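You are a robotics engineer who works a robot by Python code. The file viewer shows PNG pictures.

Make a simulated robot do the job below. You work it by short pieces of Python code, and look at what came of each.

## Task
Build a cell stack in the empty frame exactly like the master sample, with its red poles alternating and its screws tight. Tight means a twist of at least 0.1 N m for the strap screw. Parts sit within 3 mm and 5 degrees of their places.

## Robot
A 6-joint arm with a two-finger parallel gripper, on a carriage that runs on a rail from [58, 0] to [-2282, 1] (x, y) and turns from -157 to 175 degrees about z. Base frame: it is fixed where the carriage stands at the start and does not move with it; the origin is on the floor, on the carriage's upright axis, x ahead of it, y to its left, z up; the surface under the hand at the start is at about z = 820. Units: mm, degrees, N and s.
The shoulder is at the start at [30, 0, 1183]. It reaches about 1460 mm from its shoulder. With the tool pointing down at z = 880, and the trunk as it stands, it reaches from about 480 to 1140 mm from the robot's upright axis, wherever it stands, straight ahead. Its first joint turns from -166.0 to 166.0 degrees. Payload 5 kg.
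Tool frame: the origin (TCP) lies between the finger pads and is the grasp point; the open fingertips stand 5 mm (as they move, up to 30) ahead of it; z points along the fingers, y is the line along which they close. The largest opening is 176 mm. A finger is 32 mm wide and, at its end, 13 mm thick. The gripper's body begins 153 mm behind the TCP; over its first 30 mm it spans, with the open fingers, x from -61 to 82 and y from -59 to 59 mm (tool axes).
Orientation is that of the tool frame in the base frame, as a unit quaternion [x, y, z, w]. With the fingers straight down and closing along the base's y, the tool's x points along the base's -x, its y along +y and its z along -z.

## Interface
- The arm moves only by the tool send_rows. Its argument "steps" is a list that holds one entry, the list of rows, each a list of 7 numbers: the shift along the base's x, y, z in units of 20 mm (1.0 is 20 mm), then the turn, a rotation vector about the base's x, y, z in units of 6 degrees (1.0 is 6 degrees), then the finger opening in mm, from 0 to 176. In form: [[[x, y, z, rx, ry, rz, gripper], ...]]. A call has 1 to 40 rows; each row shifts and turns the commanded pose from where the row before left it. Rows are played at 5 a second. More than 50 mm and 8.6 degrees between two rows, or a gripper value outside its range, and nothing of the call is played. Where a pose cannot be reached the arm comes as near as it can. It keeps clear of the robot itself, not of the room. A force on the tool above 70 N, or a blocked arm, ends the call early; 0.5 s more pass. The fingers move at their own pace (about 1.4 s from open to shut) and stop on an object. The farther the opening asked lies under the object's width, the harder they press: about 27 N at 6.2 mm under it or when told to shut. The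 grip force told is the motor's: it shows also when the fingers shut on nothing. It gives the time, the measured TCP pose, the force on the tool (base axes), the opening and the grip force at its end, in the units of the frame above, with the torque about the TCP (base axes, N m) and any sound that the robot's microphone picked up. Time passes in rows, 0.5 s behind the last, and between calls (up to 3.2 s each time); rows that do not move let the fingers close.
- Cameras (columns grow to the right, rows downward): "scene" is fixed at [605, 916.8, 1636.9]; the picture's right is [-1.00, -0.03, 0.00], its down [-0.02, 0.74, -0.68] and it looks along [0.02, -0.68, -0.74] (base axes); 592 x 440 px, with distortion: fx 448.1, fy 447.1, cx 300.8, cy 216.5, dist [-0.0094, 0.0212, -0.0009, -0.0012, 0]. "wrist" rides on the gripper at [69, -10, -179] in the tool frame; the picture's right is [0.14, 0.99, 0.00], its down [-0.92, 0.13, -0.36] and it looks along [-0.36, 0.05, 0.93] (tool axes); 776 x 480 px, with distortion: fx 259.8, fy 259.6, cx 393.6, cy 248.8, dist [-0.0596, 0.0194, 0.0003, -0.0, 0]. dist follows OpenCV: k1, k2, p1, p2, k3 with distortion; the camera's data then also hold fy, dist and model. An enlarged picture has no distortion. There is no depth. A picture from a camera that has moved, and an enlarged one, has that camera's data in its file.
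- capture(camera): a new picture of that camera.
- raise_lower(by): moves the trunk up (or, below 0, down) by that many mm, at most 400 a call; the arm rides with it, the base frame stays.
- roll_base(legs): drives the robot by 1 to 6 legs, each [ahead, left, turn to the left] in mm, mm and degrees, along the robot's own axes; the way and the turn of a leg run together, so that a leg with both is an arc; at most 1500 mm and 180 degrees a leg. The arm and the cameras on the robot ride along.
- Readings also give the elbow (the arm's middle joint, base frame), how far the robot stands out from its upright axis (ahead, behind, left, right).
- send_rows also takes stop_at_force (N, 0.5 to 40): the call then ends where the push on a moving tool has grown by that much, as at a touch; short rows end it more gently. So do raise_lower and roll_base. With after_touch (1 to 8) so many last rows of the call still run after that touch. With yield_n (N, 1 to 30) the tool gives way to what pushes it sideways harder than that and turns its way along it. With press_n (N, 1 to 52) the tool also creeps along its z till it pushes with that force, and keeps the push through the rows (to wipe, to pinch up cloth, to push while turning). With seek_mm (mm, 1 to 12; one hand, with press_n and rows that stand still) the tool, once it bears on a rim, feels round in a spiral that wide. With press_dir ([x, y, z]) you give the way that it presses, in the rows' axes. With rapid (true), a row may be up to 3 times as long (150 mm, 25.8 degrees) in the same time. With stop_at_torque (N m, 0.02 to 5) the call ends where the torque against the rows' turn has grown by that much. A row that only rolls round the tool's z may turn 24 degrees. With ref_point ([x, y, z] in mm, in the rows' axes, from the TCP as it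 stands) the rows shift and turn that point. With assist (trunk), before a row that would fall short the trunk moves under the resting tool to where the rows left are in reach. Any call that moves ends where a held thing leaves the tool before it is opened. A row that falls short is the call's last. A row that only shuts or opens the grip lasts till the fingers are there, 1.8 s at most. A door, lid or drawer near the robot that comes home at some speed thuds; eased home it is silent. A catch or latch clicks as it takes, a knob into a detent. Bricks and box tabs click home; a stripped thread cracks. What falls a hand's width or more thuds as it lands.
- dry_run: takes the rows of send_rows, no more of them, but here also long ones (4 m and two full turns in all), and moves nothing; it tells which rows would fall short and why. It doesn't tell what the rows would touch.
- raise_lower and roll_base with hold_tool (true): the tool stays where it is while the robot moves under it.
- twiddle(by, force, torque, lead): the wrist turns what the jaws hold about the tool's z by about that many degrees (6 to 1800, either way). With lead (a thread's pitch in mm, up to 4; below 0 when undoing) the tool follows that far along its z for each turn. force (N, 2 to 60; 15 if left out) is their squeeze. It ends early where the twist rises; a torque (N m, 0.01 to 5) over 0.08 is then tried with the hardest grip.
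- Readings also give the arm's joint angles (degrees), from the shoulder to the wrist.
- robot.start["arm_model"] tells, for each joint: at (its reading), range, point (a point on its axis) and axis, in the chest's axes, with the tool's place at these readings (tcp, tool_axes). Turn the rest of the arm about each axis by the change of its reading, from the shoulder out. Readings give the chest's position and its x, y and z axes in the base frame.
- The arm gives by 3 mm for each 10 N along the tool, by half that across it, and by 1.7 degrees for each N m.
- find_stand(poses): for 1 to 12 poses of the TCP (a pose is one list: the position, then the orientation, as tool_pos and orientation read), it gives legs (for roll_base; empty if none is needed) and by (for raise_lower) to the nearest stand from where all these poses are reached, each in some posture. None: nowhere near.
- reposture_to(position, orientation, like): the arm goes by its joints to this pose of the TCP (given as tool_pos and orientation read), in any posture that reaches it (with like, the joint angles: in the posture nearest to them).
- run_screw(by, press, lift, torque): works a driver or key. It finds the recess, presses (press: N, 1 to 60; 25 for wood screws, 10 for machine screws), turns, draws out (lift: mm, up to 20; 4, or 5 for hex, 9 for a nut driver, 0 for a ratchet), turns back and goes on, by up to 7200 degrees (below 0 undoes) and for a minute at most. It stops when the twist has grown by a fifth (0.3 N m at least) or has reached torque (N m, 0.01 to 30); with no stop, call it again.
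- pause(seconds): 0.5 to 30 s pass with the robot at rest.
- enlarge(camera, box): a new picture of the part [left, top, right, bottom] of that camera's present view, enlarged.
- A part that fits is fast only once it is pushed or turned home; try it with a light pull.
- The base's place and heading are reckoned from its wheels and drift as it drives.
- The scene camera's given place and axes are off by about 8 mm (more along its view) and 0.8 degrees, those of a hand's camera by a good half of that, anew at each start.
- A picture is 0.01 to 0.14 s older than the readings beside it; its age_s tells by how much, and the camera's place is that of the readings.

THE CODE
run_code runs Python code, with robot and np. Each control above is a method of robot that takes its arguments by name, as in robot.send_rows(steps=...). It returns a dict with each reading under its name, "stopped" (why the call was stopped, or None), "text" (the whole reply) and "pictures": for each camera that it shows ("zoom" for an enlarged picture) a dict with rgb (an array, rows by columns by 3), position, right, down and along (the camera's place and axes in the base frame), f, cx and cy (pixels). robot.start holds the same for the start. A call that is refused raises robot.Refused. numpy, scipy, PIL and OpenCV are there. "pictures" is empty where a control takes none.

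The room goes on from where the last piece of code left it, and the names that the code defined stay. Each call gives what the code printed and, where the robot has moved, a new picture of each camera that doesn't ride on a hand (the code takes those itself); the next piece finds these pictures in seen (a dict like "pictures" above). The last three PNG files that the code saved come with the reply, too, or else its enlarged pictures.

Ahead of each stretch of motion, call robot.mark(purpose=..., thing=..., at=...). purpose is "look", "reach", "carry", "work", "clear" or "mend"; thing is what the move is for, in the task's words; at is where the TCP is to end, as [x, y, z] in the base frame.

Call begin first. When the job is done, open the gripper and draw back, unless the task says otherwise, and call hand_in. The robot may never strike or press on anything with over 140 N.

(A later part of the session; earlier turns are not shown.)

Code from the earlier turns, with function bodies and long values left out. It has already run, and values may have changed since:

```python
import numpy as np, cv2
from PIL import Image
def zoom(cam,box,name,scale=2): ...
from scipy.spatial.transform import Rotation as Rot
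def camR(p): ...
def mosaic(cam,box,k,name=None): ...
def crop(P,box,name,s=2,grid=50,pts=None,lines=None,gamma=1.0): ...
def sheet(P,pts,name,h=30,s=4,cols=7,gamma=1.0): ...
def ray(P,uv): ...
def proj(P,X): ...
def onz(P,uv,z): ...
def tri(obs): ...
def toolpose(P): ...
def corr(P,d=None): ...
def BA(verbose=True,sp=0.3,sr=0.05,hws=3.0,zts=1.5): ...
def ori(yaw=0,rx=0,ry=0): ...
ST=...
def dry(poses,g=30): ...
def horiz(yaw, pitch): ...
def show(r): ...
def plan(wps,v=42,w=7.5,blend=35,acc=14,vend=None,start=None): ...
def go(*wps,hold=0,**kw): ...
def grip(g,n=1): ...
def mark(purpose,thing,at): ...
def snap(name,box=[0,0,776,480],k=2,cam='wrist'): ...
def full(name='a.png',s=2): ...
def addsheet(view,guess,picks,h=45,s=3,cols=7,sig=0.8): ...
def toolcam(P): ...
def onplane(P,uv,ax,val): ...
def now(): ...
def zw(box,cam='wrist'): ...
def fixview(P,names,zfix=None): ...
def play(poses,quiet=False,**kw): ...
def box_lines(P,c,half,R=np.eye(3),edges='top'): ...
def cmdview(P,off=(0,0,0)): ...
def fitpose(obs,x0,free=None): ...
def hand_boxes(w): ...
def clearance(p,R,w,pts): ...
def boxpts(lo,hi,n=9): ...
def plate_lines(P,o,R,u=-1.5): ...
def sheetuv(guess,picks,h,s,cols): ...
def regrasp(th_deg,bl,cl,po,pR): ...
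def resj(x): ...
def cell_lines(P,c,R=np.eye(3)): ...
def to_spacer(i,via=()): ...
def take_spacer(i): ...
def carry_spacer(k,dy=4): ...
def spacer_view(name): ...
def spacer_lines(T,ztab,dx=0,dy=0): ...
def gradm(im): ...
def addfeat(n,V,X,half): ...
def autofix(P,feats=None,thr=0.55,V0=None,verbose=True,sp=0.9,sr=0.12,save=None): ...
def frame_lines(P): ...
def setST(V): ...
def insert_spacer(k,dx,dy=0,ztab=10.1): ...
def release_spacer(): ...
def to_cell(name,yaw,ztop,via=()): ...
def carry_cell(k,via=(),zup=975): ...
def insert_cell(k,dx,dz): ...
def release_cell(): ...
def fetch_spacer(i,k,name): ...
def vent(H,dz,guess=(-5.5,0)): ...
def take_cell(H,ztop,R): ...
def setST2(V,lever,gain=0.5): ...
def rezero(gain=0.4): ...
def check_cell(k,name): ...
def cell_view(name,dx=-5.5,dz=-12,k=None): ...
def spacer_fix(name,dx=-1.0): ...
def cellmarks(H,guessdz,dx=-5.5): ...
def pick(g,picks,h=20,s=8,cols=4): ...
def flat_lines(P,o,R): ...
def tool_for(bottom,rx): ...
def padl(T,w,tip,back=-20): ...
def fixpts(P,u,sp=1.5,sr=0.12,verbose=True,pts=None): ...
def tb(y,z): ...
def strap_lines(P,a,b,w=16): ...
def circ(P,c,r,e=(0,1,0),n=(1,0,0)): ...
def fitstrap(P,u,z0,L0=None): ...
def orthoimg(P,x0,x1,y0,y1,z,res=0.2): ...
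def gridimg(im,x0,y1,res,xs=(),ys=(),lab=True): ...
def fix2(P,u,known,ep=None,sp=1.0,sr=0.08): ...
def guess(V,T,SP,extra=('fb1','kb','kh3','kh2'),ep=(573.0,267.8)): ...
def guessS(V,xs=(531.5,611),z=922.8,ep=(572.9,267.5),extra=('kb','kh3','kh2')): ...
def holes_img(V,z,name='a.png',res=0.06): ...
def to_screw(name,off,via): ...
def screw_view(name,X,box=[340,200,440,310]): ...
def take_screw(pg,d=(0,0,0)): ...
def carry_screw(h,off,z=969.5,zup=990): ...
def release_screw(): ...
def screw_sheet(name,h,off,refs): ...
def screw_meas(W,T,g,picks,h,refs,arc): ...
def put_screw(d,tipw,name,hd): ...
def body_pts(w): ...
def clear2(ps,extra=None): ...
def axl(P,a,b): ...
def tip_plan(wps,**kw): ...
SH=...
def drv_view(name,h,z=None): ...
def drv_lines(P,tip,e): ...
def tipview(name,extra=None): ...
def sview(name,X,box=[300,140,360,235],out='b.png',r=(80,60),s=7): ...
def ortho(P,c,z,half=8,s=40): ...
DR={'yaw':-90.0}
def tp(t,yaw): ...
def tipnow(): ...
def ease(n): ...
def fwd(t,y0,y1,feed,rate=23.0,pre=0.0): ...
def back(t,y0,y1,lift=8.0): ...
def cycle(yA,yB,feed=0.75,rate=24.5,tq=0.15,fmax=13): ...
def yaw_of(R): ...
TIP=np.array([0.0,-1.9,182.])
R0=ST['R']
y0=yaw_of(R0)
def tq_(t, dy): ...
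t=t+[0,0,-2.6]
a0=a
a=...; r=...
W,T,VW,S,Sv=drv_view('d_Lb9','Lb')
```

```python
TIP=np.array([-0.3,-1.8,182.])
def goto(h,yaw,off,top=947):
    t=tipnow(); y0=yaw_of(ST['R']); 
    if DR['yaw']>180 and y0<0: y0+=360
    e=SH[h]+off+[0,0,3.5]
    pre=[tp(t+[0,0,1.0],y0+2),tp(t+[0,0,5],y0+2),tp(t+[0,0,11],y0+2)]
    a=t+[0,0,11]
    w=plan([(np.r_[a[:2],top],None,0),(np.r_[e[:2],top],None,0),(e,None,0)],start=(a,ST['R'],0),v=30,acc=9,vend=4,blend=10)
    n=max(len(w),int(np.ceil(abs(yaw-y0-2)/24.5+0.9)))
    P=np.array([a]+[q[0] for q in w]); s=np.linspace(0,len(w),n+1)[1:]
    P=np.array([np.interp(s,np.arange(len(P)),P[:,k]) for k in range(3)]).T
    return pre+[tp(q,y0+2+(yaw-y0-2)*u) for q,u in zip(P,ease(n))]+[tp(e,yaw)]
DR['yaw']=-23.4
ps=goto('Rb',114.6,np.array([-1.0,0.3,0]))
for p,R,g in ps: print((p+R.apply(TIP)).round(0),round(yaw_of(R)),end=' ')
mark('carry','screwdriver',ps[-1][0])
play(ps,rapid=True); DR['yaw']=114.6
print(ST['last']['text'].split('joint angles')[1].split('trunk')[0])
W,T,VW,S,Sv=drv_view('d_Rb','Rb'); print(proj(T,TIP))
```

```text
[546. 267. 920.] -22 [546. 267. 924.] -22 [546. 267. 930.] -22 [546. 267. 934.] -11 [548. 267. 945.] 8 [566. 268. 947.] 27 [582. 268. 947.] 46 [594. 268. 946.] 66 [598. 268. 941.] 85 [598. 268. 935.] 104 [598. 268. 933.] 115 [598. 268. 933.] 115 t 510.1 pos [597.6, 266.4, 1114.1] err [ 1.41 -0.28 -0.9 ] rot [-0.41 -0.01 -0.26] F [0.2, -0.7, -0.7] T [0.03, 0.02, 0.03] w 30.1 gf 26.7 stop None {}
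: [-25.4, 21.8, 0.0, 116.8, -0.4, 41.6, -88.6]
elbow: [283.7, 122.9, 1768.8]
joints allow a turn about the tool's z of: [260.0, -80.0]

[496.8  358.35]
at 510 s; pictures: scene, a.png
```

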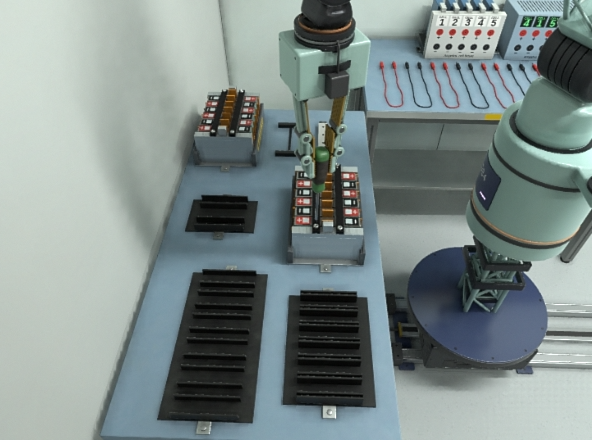

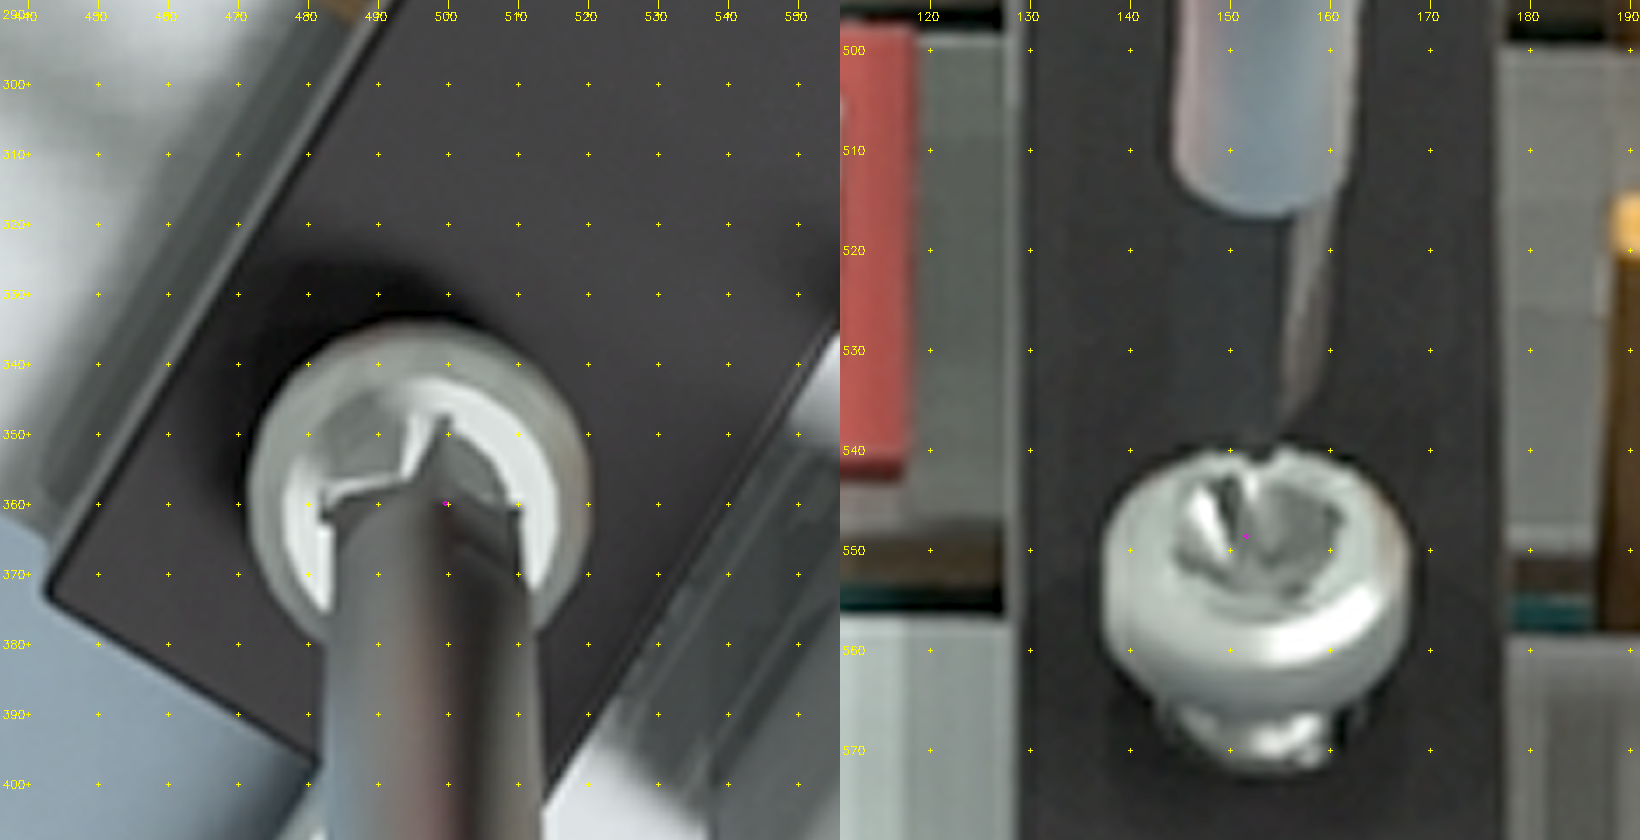

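```python
def seat(dxy,depth=9.5):
    t=tipnow(); y=DR['yaw']; d=np.r_[dxy,0]
    r=play([tp(t+d+[0,0,-z],y) for z in (1,3.5,6,8,depth,depth)],quiet=True)
    print('seat F',r['force'],'z',r['tool_pos'][2],r['stopped']); return r
mark('work','strap screw',ST['p']+[0,0,-13])
r=seat([-0.25,0.95])
W,T,VW,S,Sv=drv_view('d_Rb1','Rb')
if 4<r['force'][2]<13:
    r=play(fwd(tipnow(),114.6,-143,0.72,24.5),rapid=True,stop_at_torque=0.17); DR['yaw']=-143
    W,T,VW,S,Sv=drv_view('d_Rb2','Rb')
```

```text
seat F [-1.0, -0.3, 4.6] z 1107.9 None
t 514.7 pos [599.5, 267.2, 1106.9] err [ 0.73 -0.19  2.12] rot [-0.04 -0.25  0.2 ] F [0.5, -0.7, 5.1] T [-0.04, -0.03, 0.01] w 30.1 gf 26.9 stop None {}
at 515 s; pictures: scene, a.png
```

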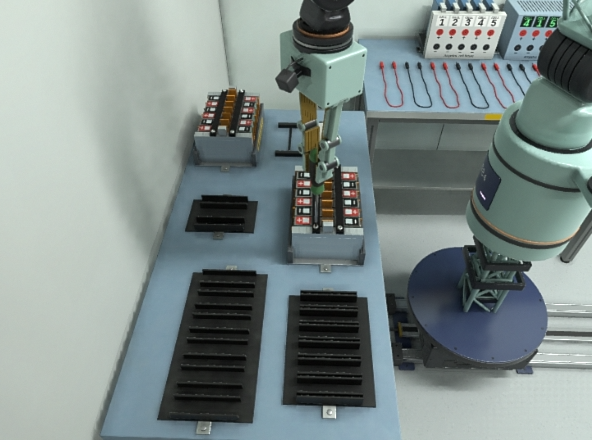

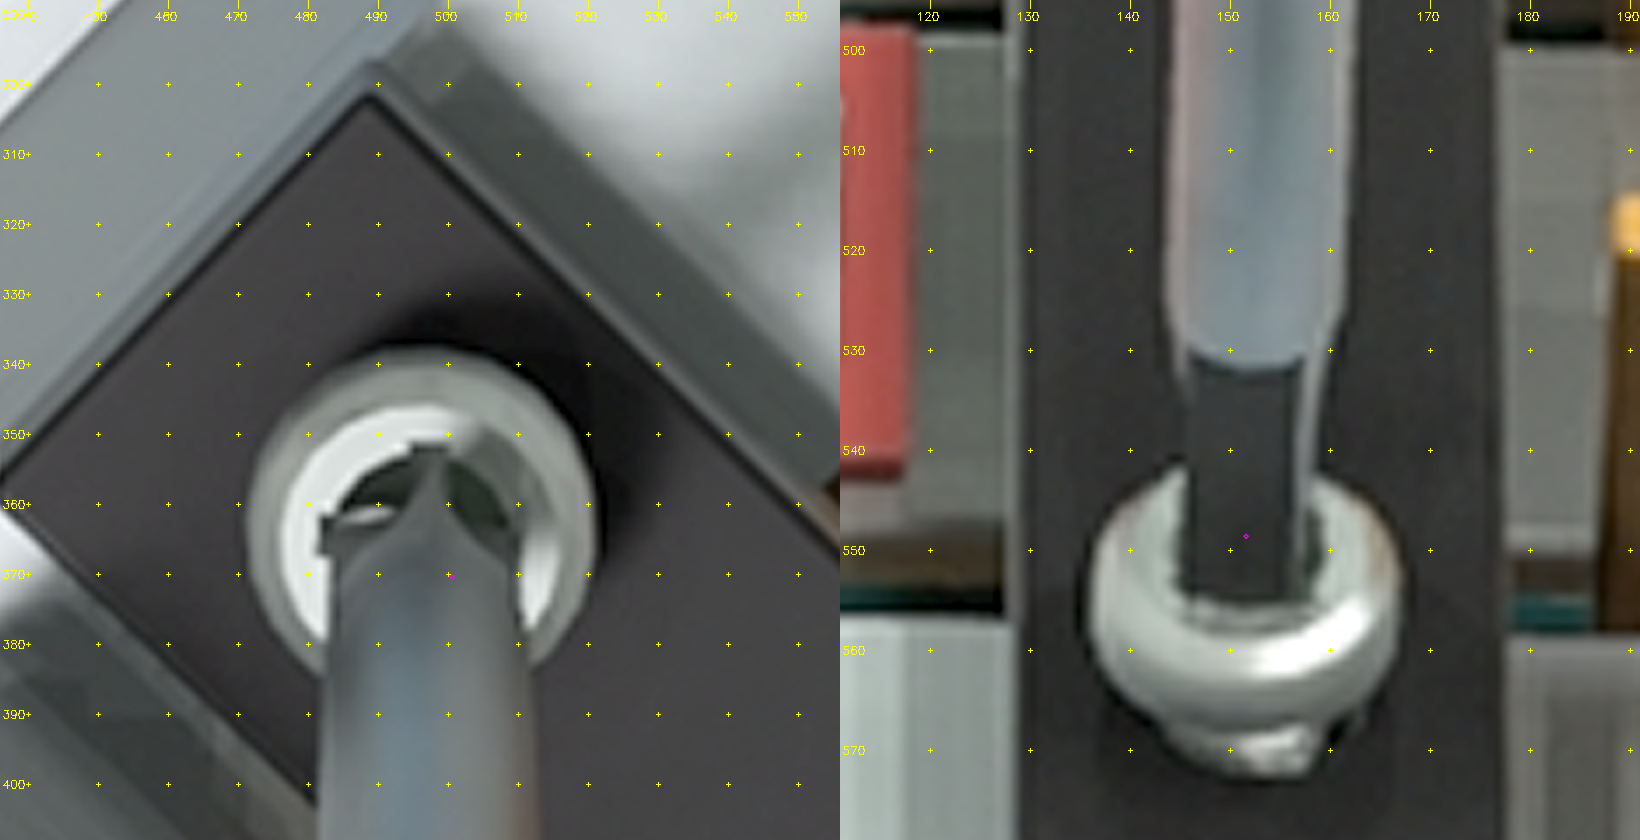

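```python
def cycle(yA,yB,feed=0.75,rate=24.5,tq=0.17,dz=0.0,dxy=(0,0)):
    t=tipnow()+np.r_[dxy,dz]
    r=play(back(t,DR['yaw'],yA,lift=8.3),rapid=True,quiet=True); DR['yaw']=yA
    print('seat F',r['force'],'z',r['tool_pos'][2],r['stopped'],end=' | ')
    if r['stopped'] or not 3<r['force'][2]<15: print('seat doubtful'); return False
    r=play(fwd(t,yA,yB,feed,rate),rapid=True,stop_at_torque=tq,quiet=True); DR['yaw']=yB if not r['stopped'] else yaw_of(ST['R'])
    print('turn F',r['force'],'T',r['torque'],'z',r['tool_pos'][2],'w',r['width'],'yaw',round(DR['yaw'],1),r['text'].split('chest axes')[1].split('\n')[1:])
    return not r['stopped']
TIP=np.array([-0.9,-1.8,182.])
for k in range(4):
    if not cycle(127,-143,dz=-0.5 if k==0 else 0): break
W,T,VW,S,Sv=drv_view('d_Rb3','Rb'); print(proj(T,TIP))
```

```text
seat F [-0.4, -1.0, 7.2] z 1107.0 None | turn F [-0.8, 0.0, 8.1] T [-0.12, 0.06, -0.01] z 1106.5 w 30.1 yaw -143 []
seat F [-0.1, -0.7, 7.6] z 1107.7 None | turn F [0.2, -0.3, 5.9] T [-0.09, 0.04, 0.0] z 1105.8 w 30.1 yaw -143 []
seat F [0.5, -0.1, 8.2] z 1105.5 None | turn F [0.7, -0.5, 9.8] T [-0.11, -0.08, 0.01] z 1104.0 w 30.1 yaw -143 []
seat F [0.2, -1.3, 7.7] z 1105.5 None | turn F [0.1, -0.9, 10.1] T [-0.05, -0.11, 0.01] z 1103.6 w 30.1 yaw -143 []
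[496.44 361.04]
at 548 s; pictures: scene, a.png
```

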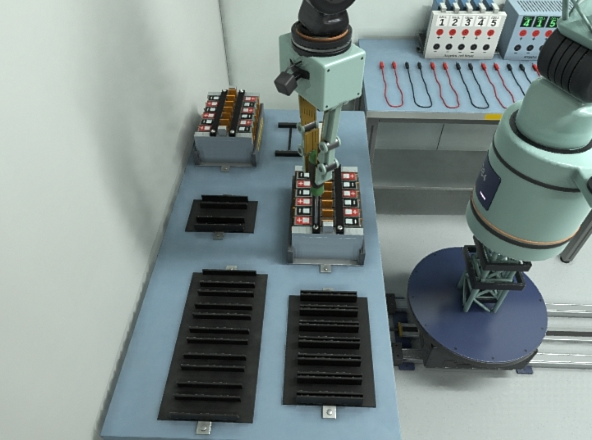

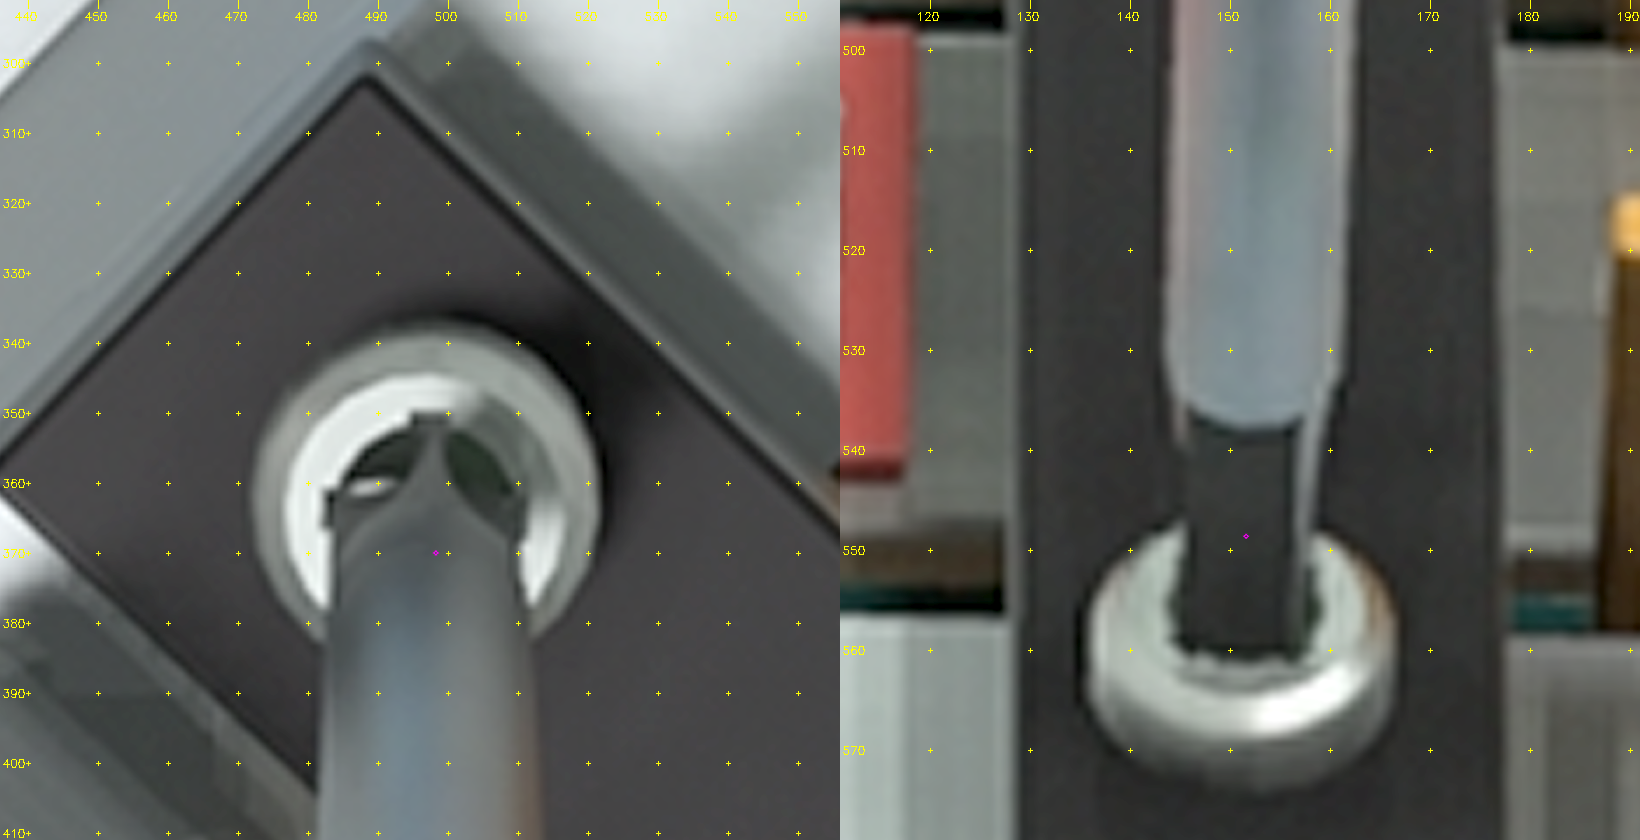

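```python
def finish(yA,first=165,ylim=-143):
    if not cycle(yA,yA-first,feed=0.5,rate=20,tq=0.26,dz=-0.2): return
    for k in range(5):
        Tz=ST['last']['torque'][2]
        if Tz>=0.18: break
        d=float(np.clip((0.205-Tz)/0.0014,16,90)); y1=max(DR['yaw']-d,ylim)
        if DR['yaw']-y1<3: print('range used up'); break
        r=play(fwd(tipnow(),DR['yaw'],y1,0.1,16),rapid=True,stop_at_torque=0.22,quiet=True); DR['yaw']=y1 if not r['stopped'] else yaw_of(ST['R'])
        print('more',round(DR['yaw'],1),r['force'],r['torque'],r['text'].split('chest axes')[1].split('\n')[1:])
        if r['stopped']: break
finish(127)
W,T,VW,S,Sv=drv_view('d_Rb4','Rb'); print(proj(T,TIP))
```

```text
seat F [1.0, -0.1, 11.4] z 1105.2 None | turn F [-0.4, -0.5, 11.1] T [-0.05, 0.0, 0.14] z 1103.7 w 30.1 yaw -38 []
more -84.4 [-0.9, 0.3, 13.1] [-0.03, 0.02, 0.16] []
more -116.6 [0.2, 0.1, 9.6] [-0.06, 0.07, 0.23] []
[496.44 361.04]
at 557 s; pictures: scene, a.png
```

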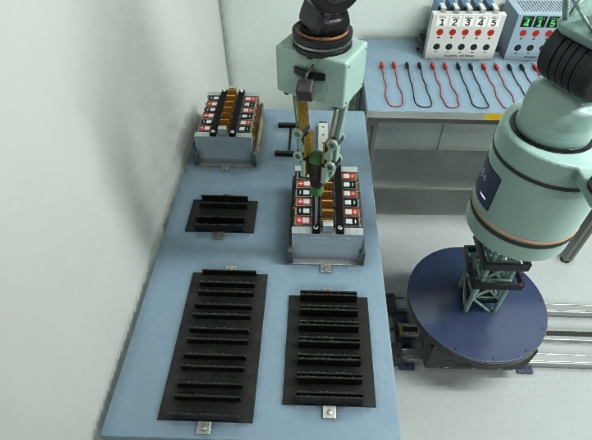

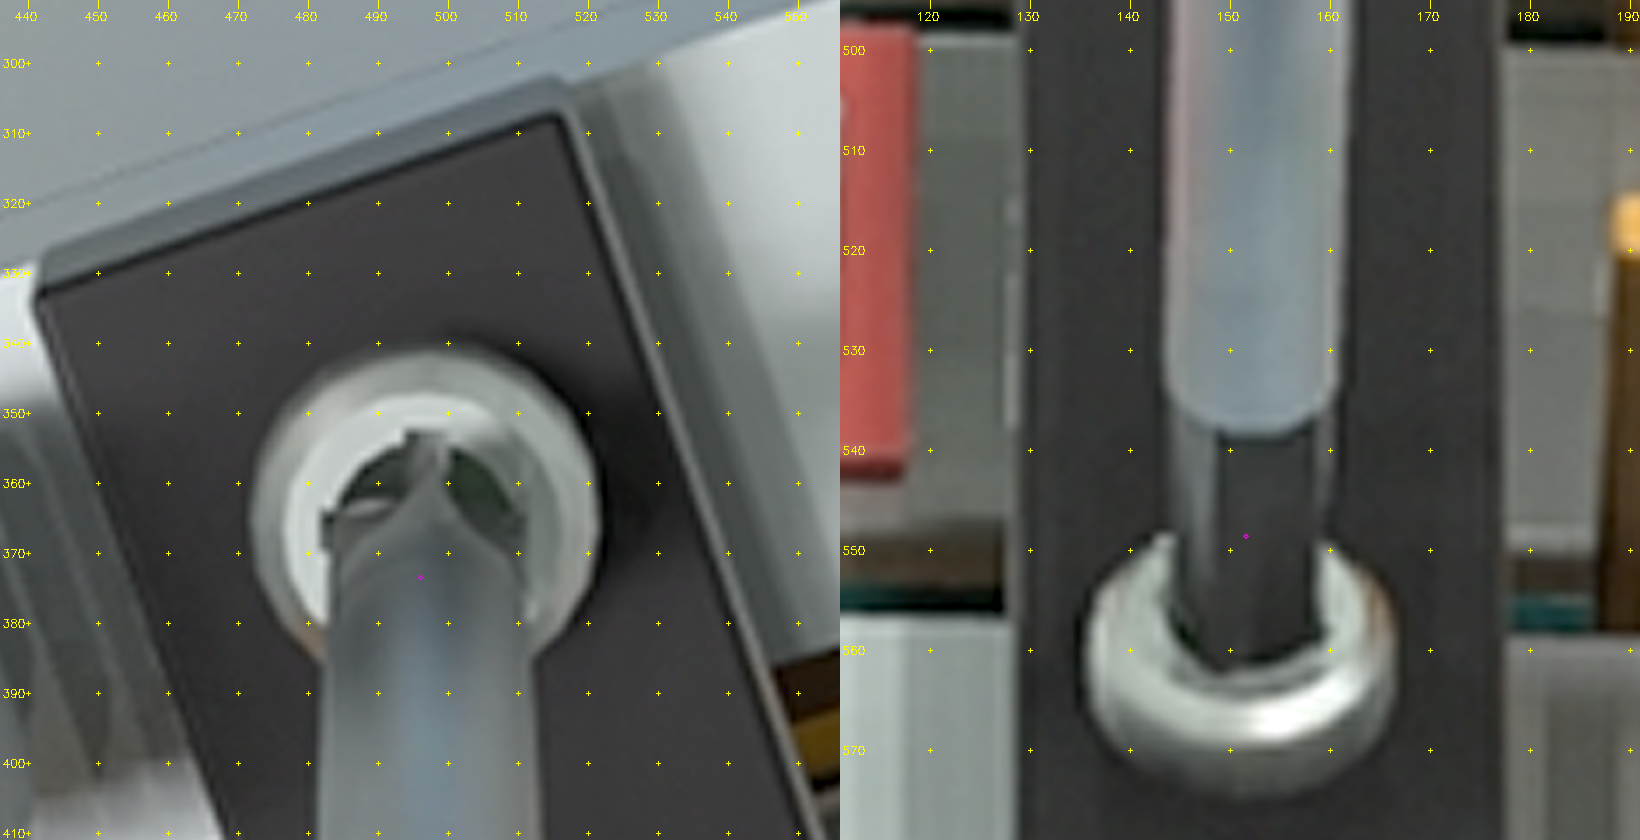

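```python
TIP=np.array([-1.5,-1.75,182.])
ps=goto('Ra',151,np.array([-1.0,1.0,0]),top=942)
for p,R,g in ps: print((p+R.apply(TIP)).round(0),round(yaw_of(R)),end=' ')
mark('carry','screwdriver',ps[-1][0])
play(ps,rapid=True); DR['yaw']=151
print(ST['last']['text'].split('joint angles')[1].split('trunk')[0])
W,T,VW,S,Sv=drv_view('d_Ra','Ra'); print(proj(T,TIP))
```

```text
[597. 268. 919.] -115 [597. 268. 923.] -115 [597. 268. 929.] -115 [597. 268. 935.] -102 [597. 261. 942.] -81 [597. 238. 942.] -59 [598. 209. 942.] -37 [598. 180. 942.] -15 [598. 150. 942.] 7 [599. 124. 942.] 29 [599. 103. 942.] 51 [599.  85. 942.] 73 [599.  70. 942.] 95 [600.  62. 941.] 117 [600.  61. 935.] 139 [600.  61. 933.] 151 [600.  61. 933.] 151 t 561.2 pos [601.2, 59.6, 1113.7] err [ 1.14  1.16 -1.3 ] rot [ 0.11 -0.03 -0.43] F [-0.7, 0.4, -0.7] T [0.01, 0.0, -0.01] w 30.1 gf 26.2 stop None {}
: [-5.9, 18.2, 0.0, 123.1, 0.2, 38.7, -144.8]
elbow: [271.6, 26.1, 1785.5]
joints allow a turn about the tool's z of: [310.0, -20.0]

[496.3  363.76]
at 561 s; pictures: scene, a.png
```

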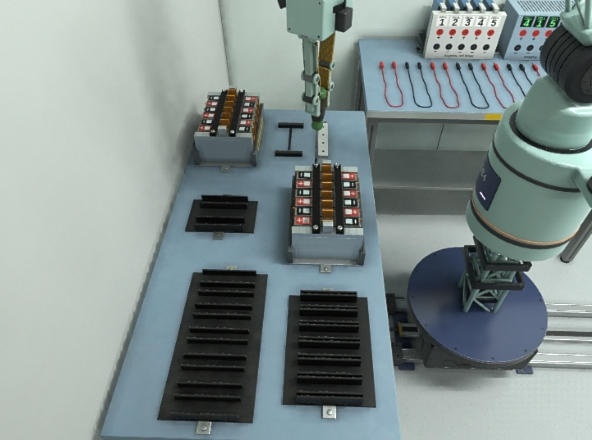

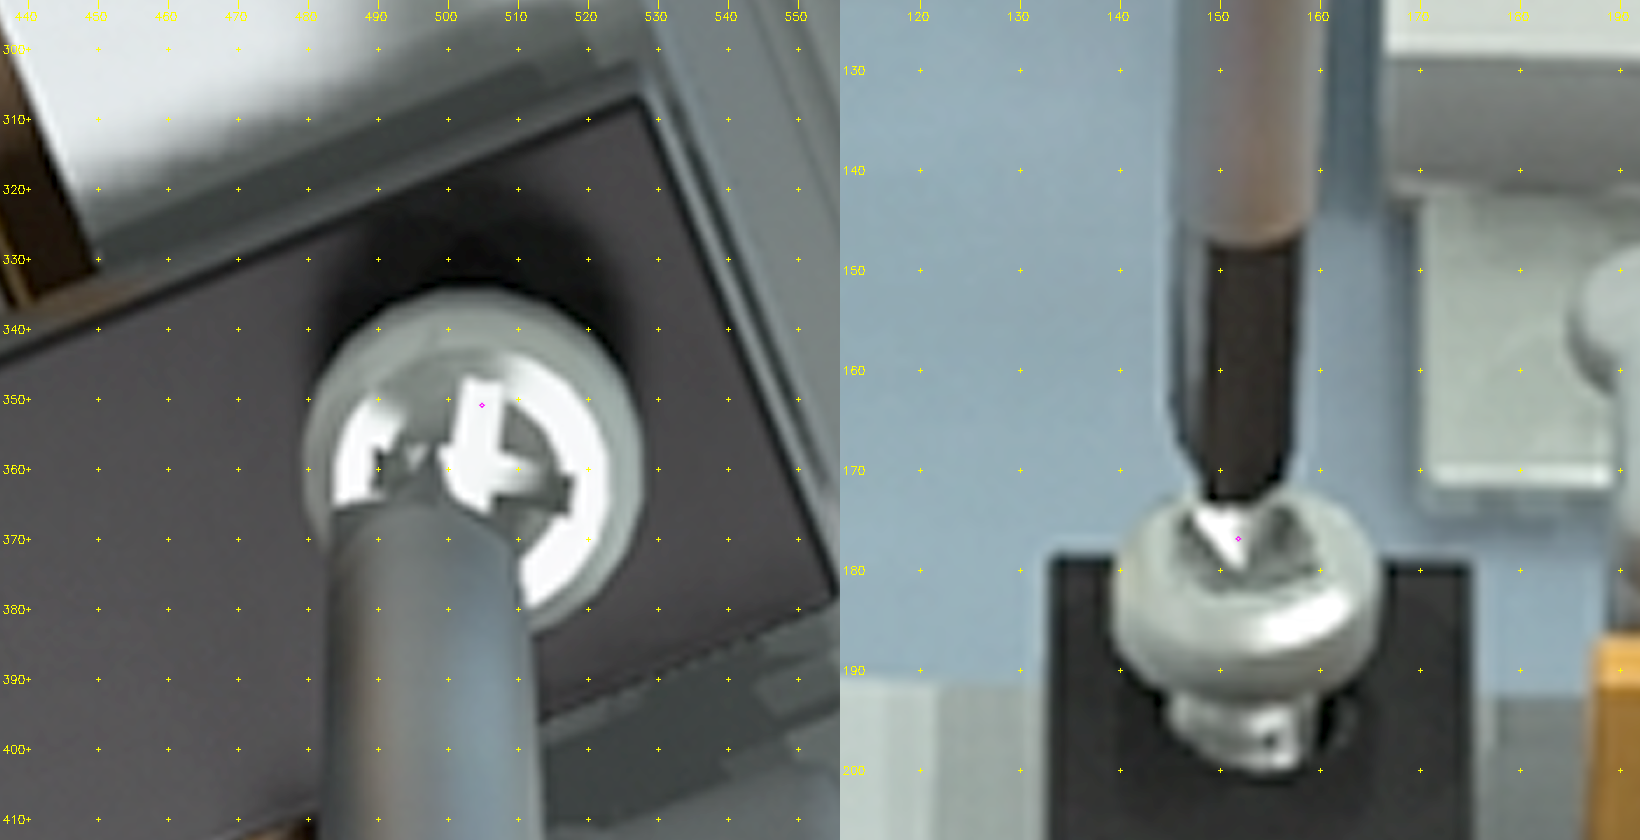

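```python
TIP=np.array([-1.8,-1.7,182.])
mark('work','strap screw',ST['p']+[0,0,-13])
r=seat([-0.1,-1.5],depth=10)
W,T,VW,S,Sv=drv_view('d_Ra1','Ra'); im1=np.array(Image.open('a.png'))
if 4<r['force'][2]<13:
    r=play(fwd(tipnow(),151,-158,0.85,24.5),rapid=True,stop_at_torque=0.17); DR['yaw']=-158
    W,T,VW,S,Sv=drv_view('d_Ra2','Ra'); print(proj(T,TIP))
    Image.fromarray(np.vstack([im1[200:700],np.array(Image.open('a.png'))[200:700]])).save('a.png')
```

```text
seat F [-0.4, 0.1, 7.9] z 1108.4 None
t 566.8 pos [603.1, 59.7, 1106.8] err [1.58 1.3  2.65] rot [-0.02  0.11 -0.21] F [0.0, 0.4, 8.8] T [0.23, 0.21, -0.02] w 30.1 gf 26.3 stop None {}
[496.34 365.13]
at 567 s; pictures: scene, a.png
```

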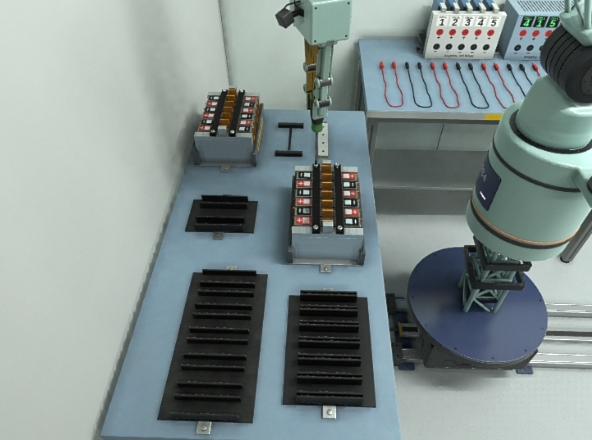

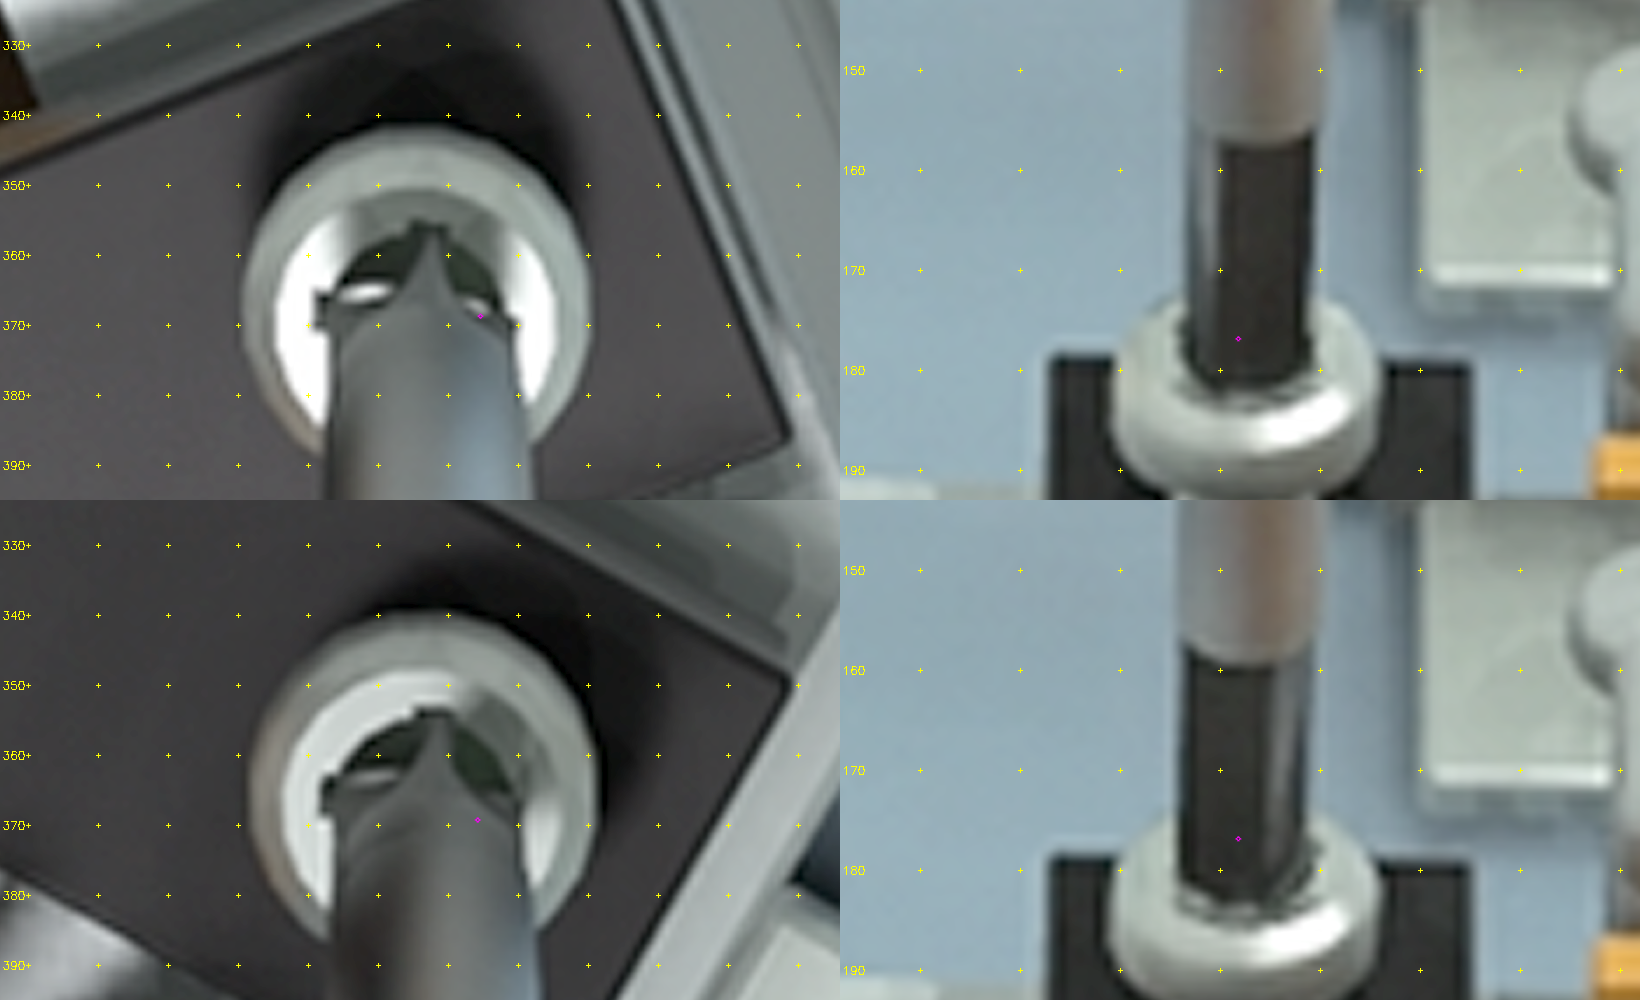

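```python
for k in range(4):
    if not cycle(112,-158,dxy=(-0.5,0.5) if k==0 else (0,0),feed=0.72): break
W,T,VW,S,Sv=drv_view('d_Ra3','Ra'); print(proj(T,TIP))
```

```text
seat F [0.4, -0.1, 10.3] z 1107.7 None | turn F [0.6, 0.6, 10.4] T [0.1, 0.11, 0.02] z 1105.8 w 30.1 yaw -158 []
seat F [-0.2, -0.6, 12.3] z 1105.7 None | turn F [-1.1, 1.5, 11.0] T [0.17, 0.22, 0.03] z 1104.4 w 29.9 yaw -158 []
seat F [0.4, 0.7, 9.9] z 1104.4 None | turn F [0.1, 0.1, 10.9] T [0.08, 0.21, 0.0] z 1104.6 w 29.9 yaw -158 []
seat F [-1.4, 0.0, 10.9] z 1104.2 None | turn F [0.2, 1.3, 10.2] T [0.13, 0.15, -0.03] z 1102.2 w 29.9 yaw -158 []
[496.34 365.13]
at 599 s; pictures: scene, a.png
```

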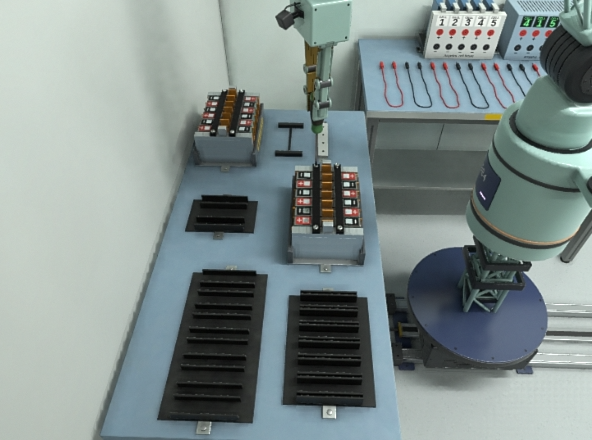

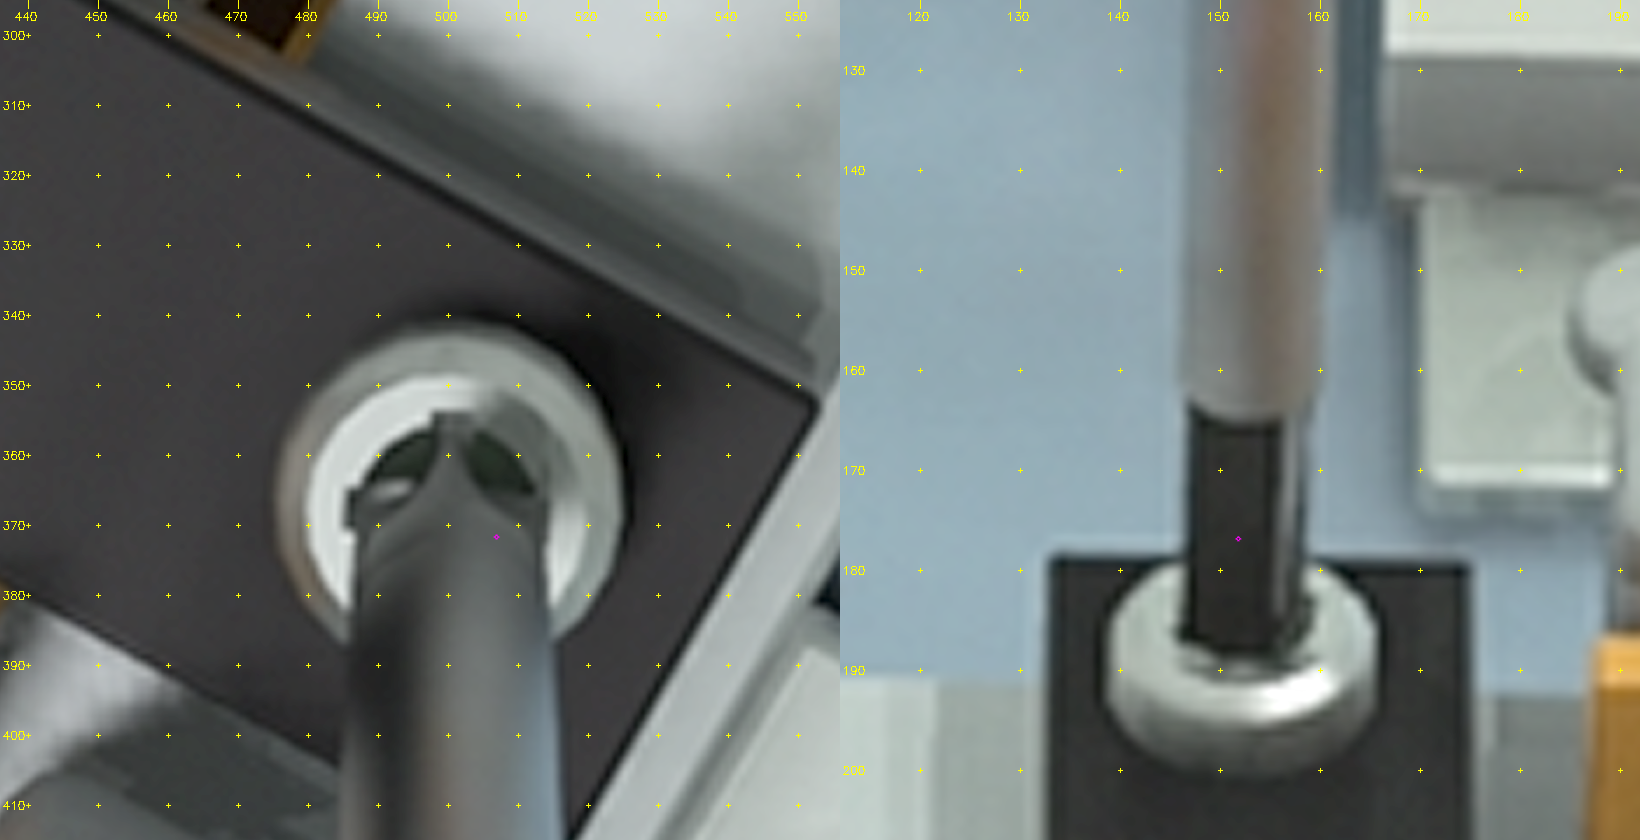

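```python
t_=tipnow(); TIP=np.array([-2.1,-1.1,182.]); print(t_,tipnow())
def finish(yA,first=175,ylim=-143,dxy=(0,0),dz=0):
    if not cycle(yA,yA-first,feed=0.4,rate=20,tq=0.26,dz=dz,dxy=dxy): return
    for k in range(5):
        Tz=ST['last']['torque'][2]
        if Tz>=0.18: break
        d=float(np.clip((0.21-Tz)/0.0012,20,90)); y1=max(DR['yaw']-d,ylim)
        if DR['yaw']-y1<3: print('range used up'); break
        r=play(fwd(tipnow(),DR['yaw'],y1,0.1,16),rapid=True,stop_at_torque=0.22,quiet=True); DR['yaw']=y1 if not r['stopped'] else yaw_of(ST['R'])
        print('more',round(DR['yaw'],1),r['force'],r['torque'],r['text'].split('chest axes')[1].split('\n')[1:])
        if r['stopped']: break
finish(112,first=180,ylim=-158,dxy=(-0.2,0.4),dz=0.2)
W,T,VW,S,Sv=drv_view('d_Ra4','Ra'); print(proj(T,TIP))
```

```text
[598.71  59.8  919.27] [598.66  59.13 919.27]
seat F [-0.2, 0.5, 12.5] z 1102.4 None | turn F [-0.2, 0.5, 11.7] T [-0.03, 0.05, 0.23] z 1104.4 w 29.9 yaw -68 []
[498.86 366.84]
at 608 s; pictures: scene, a.png
```

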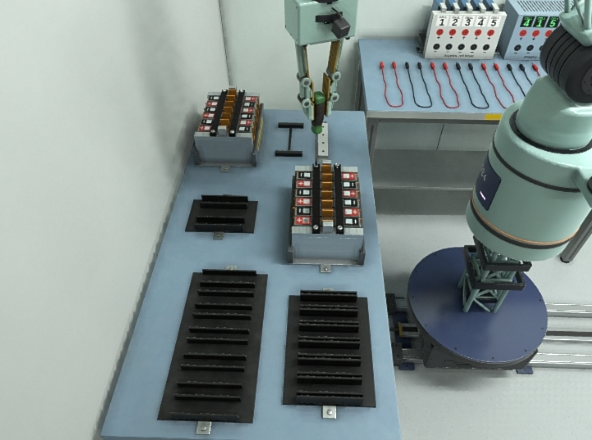

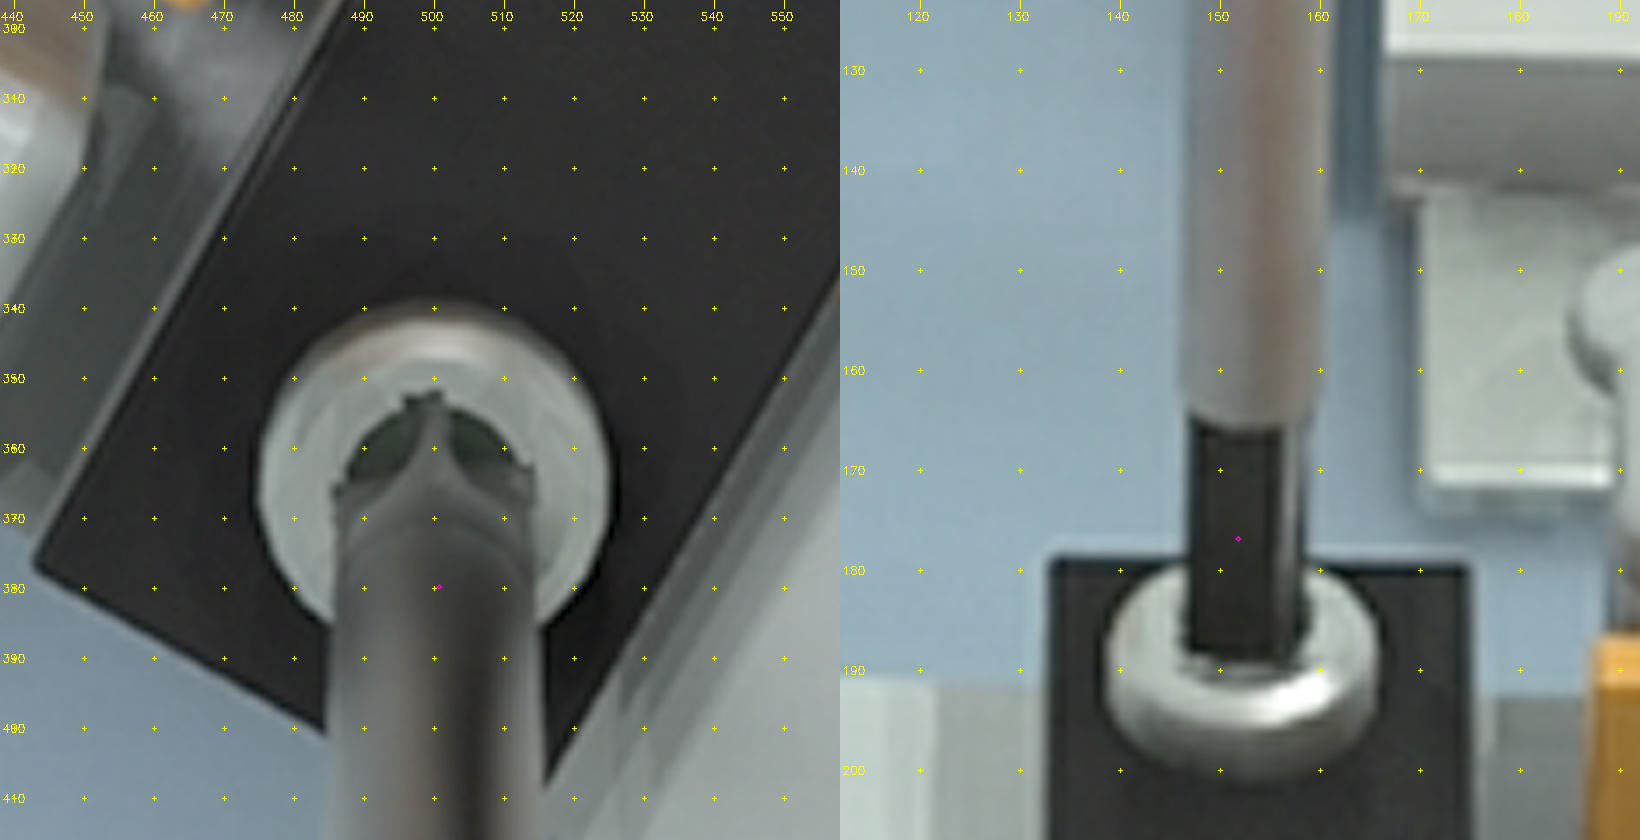

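```python
TIP=np.array([-1.8,-0.9,182.])
ps=goto('La',153.5,np.array([-1.6,-0.2,0]),top=948)
for p,R,g in ps: print((p+R.apply(TIP)).round(0),round(yaw_of(R)),end=' ')
mark('carry','screwdriver',ps[-1][0])
play(ps,rapid=True); DR['yaw']=153.5
print(ST['last']['text'].split('joint angles')[1].split('trunk')[0])
W,T,VW,S,Sv=drv_view('d_La3','La'); print(proj(T,TIP))
```

```text
[599.  60. 920.] -66 [599.  60. 924.] -66 [599.  60. 930.] -66 [599.  60. 934.] -53 [597.  60. 941.] -29 [589.  60. 947.] -4 [575.  60. 948.] 20 [562.  60. 948.] 44 [553.  60. 947.] 68 [548.  60. 943.] 92 [547.  60. 939.] 116 [547.  60. 935.] 140 [547.  60. 933.] 154 [547.  60. 933.] 154 t 611.4 pos [549.1, 58.3, 1112.3] err [ 0.89  0.41 -2.7 ] rot [-0.11  0.03 -0.57] F [0.0, -0.8, -0.9] T [0.0, -0.02, 0.03] w 29.9 gf 26.5 stop None {}
: [-6.5, 14.9, 0.0, 129.1, -0.2, 36.2, -146.4]
elbow: [240.5, 24.9, 1797.6]
joints allow a turn about the tool's z of: [320.0, -20.0]

[499.94 365.62]
at 611 s; pictures: scene, a.png
```

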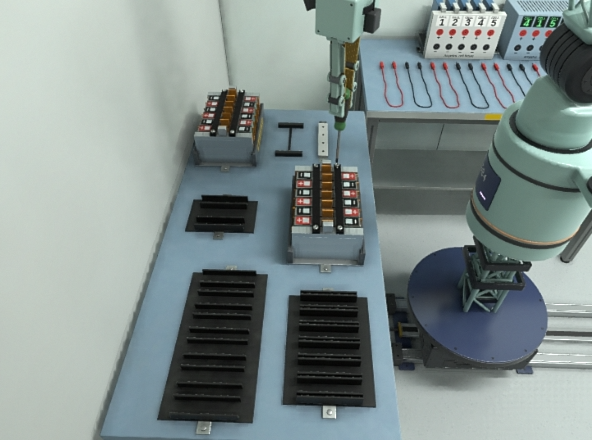

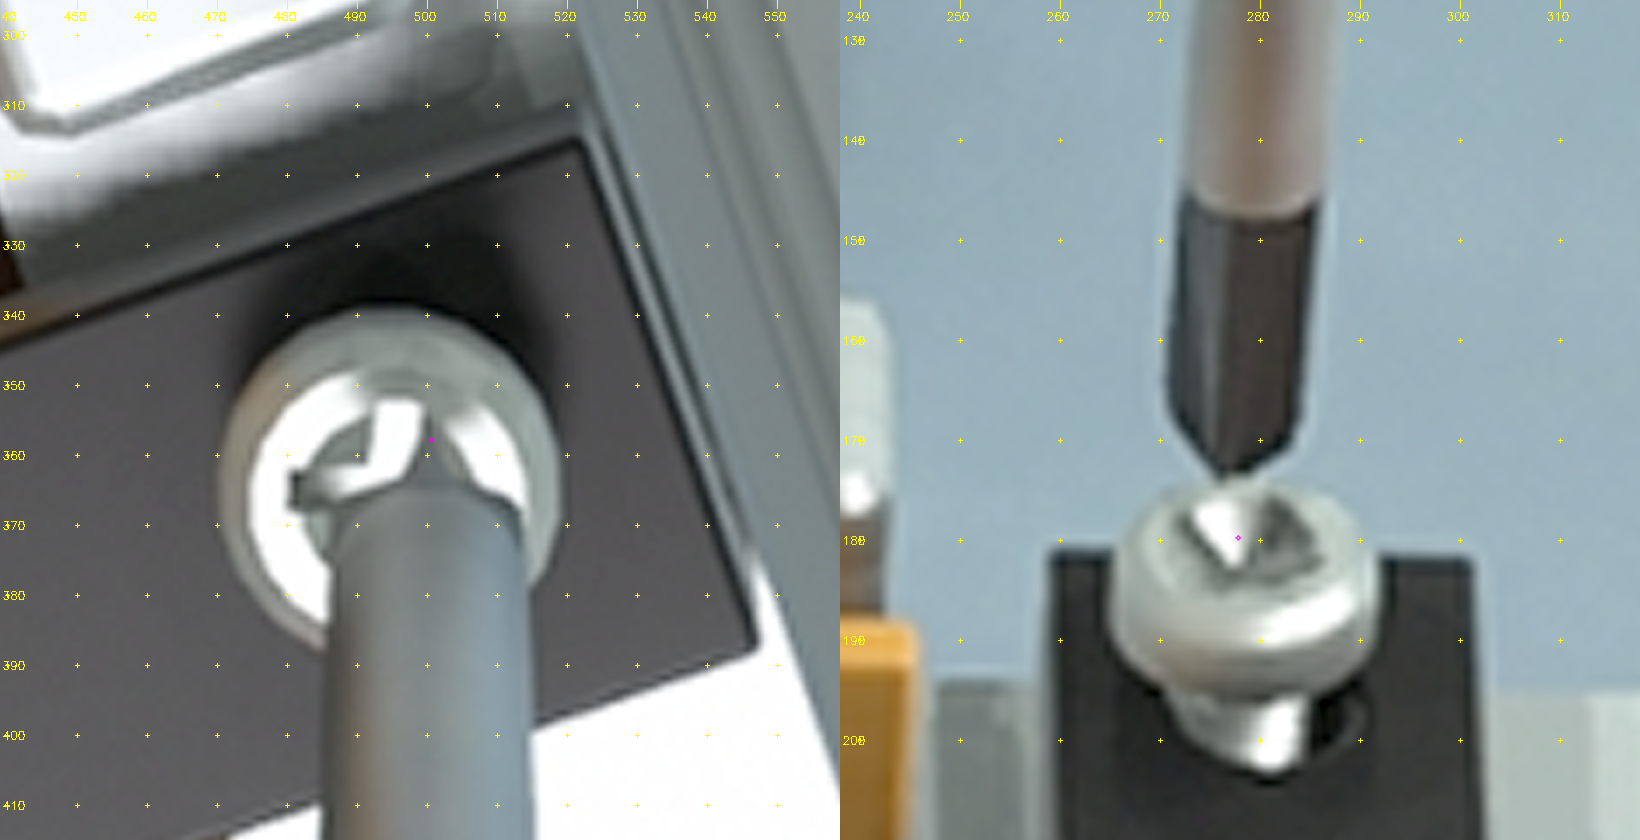

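```python
mark('work','strap screw',ST['p']+[0,0,-13])
r=seat([-0.4,1.2],depth=10)
W,T,VW,S,Sv=drv_view('d_La4','La'); im1=np.array(Image.open('a.png'))
if 4<r['force'][2]<13:
    r=play(fwd(tipnow(),153.5,-158,0.85,24.5),rapid=True,stop_at_torque=0.17); DR['yaw']=-158
    W,T,VW,S,Sv=drv_view('d_La5','La'); print(proj(T,TIP))
    Image.fromarray(np.vstack([im1[200:700],np.array(Image.open('a.png'))[200:700]])).save('a.png')
```

```text
seat F [-0.1, -0.3, 11.4] z 1106.9 None
t 616.8 pos [550.7, 62.3, 1105.5] err [2.09 1.76 1.35] rot [-0.09 -0.13  0.01] F [-0.5, 0.6, 10.7] T [0.02, 0.07, 0.02] w 29.9 gf 27.0 stop None {}
[499.94 365.62]
at 617 s; pictures: scene, a.png
```

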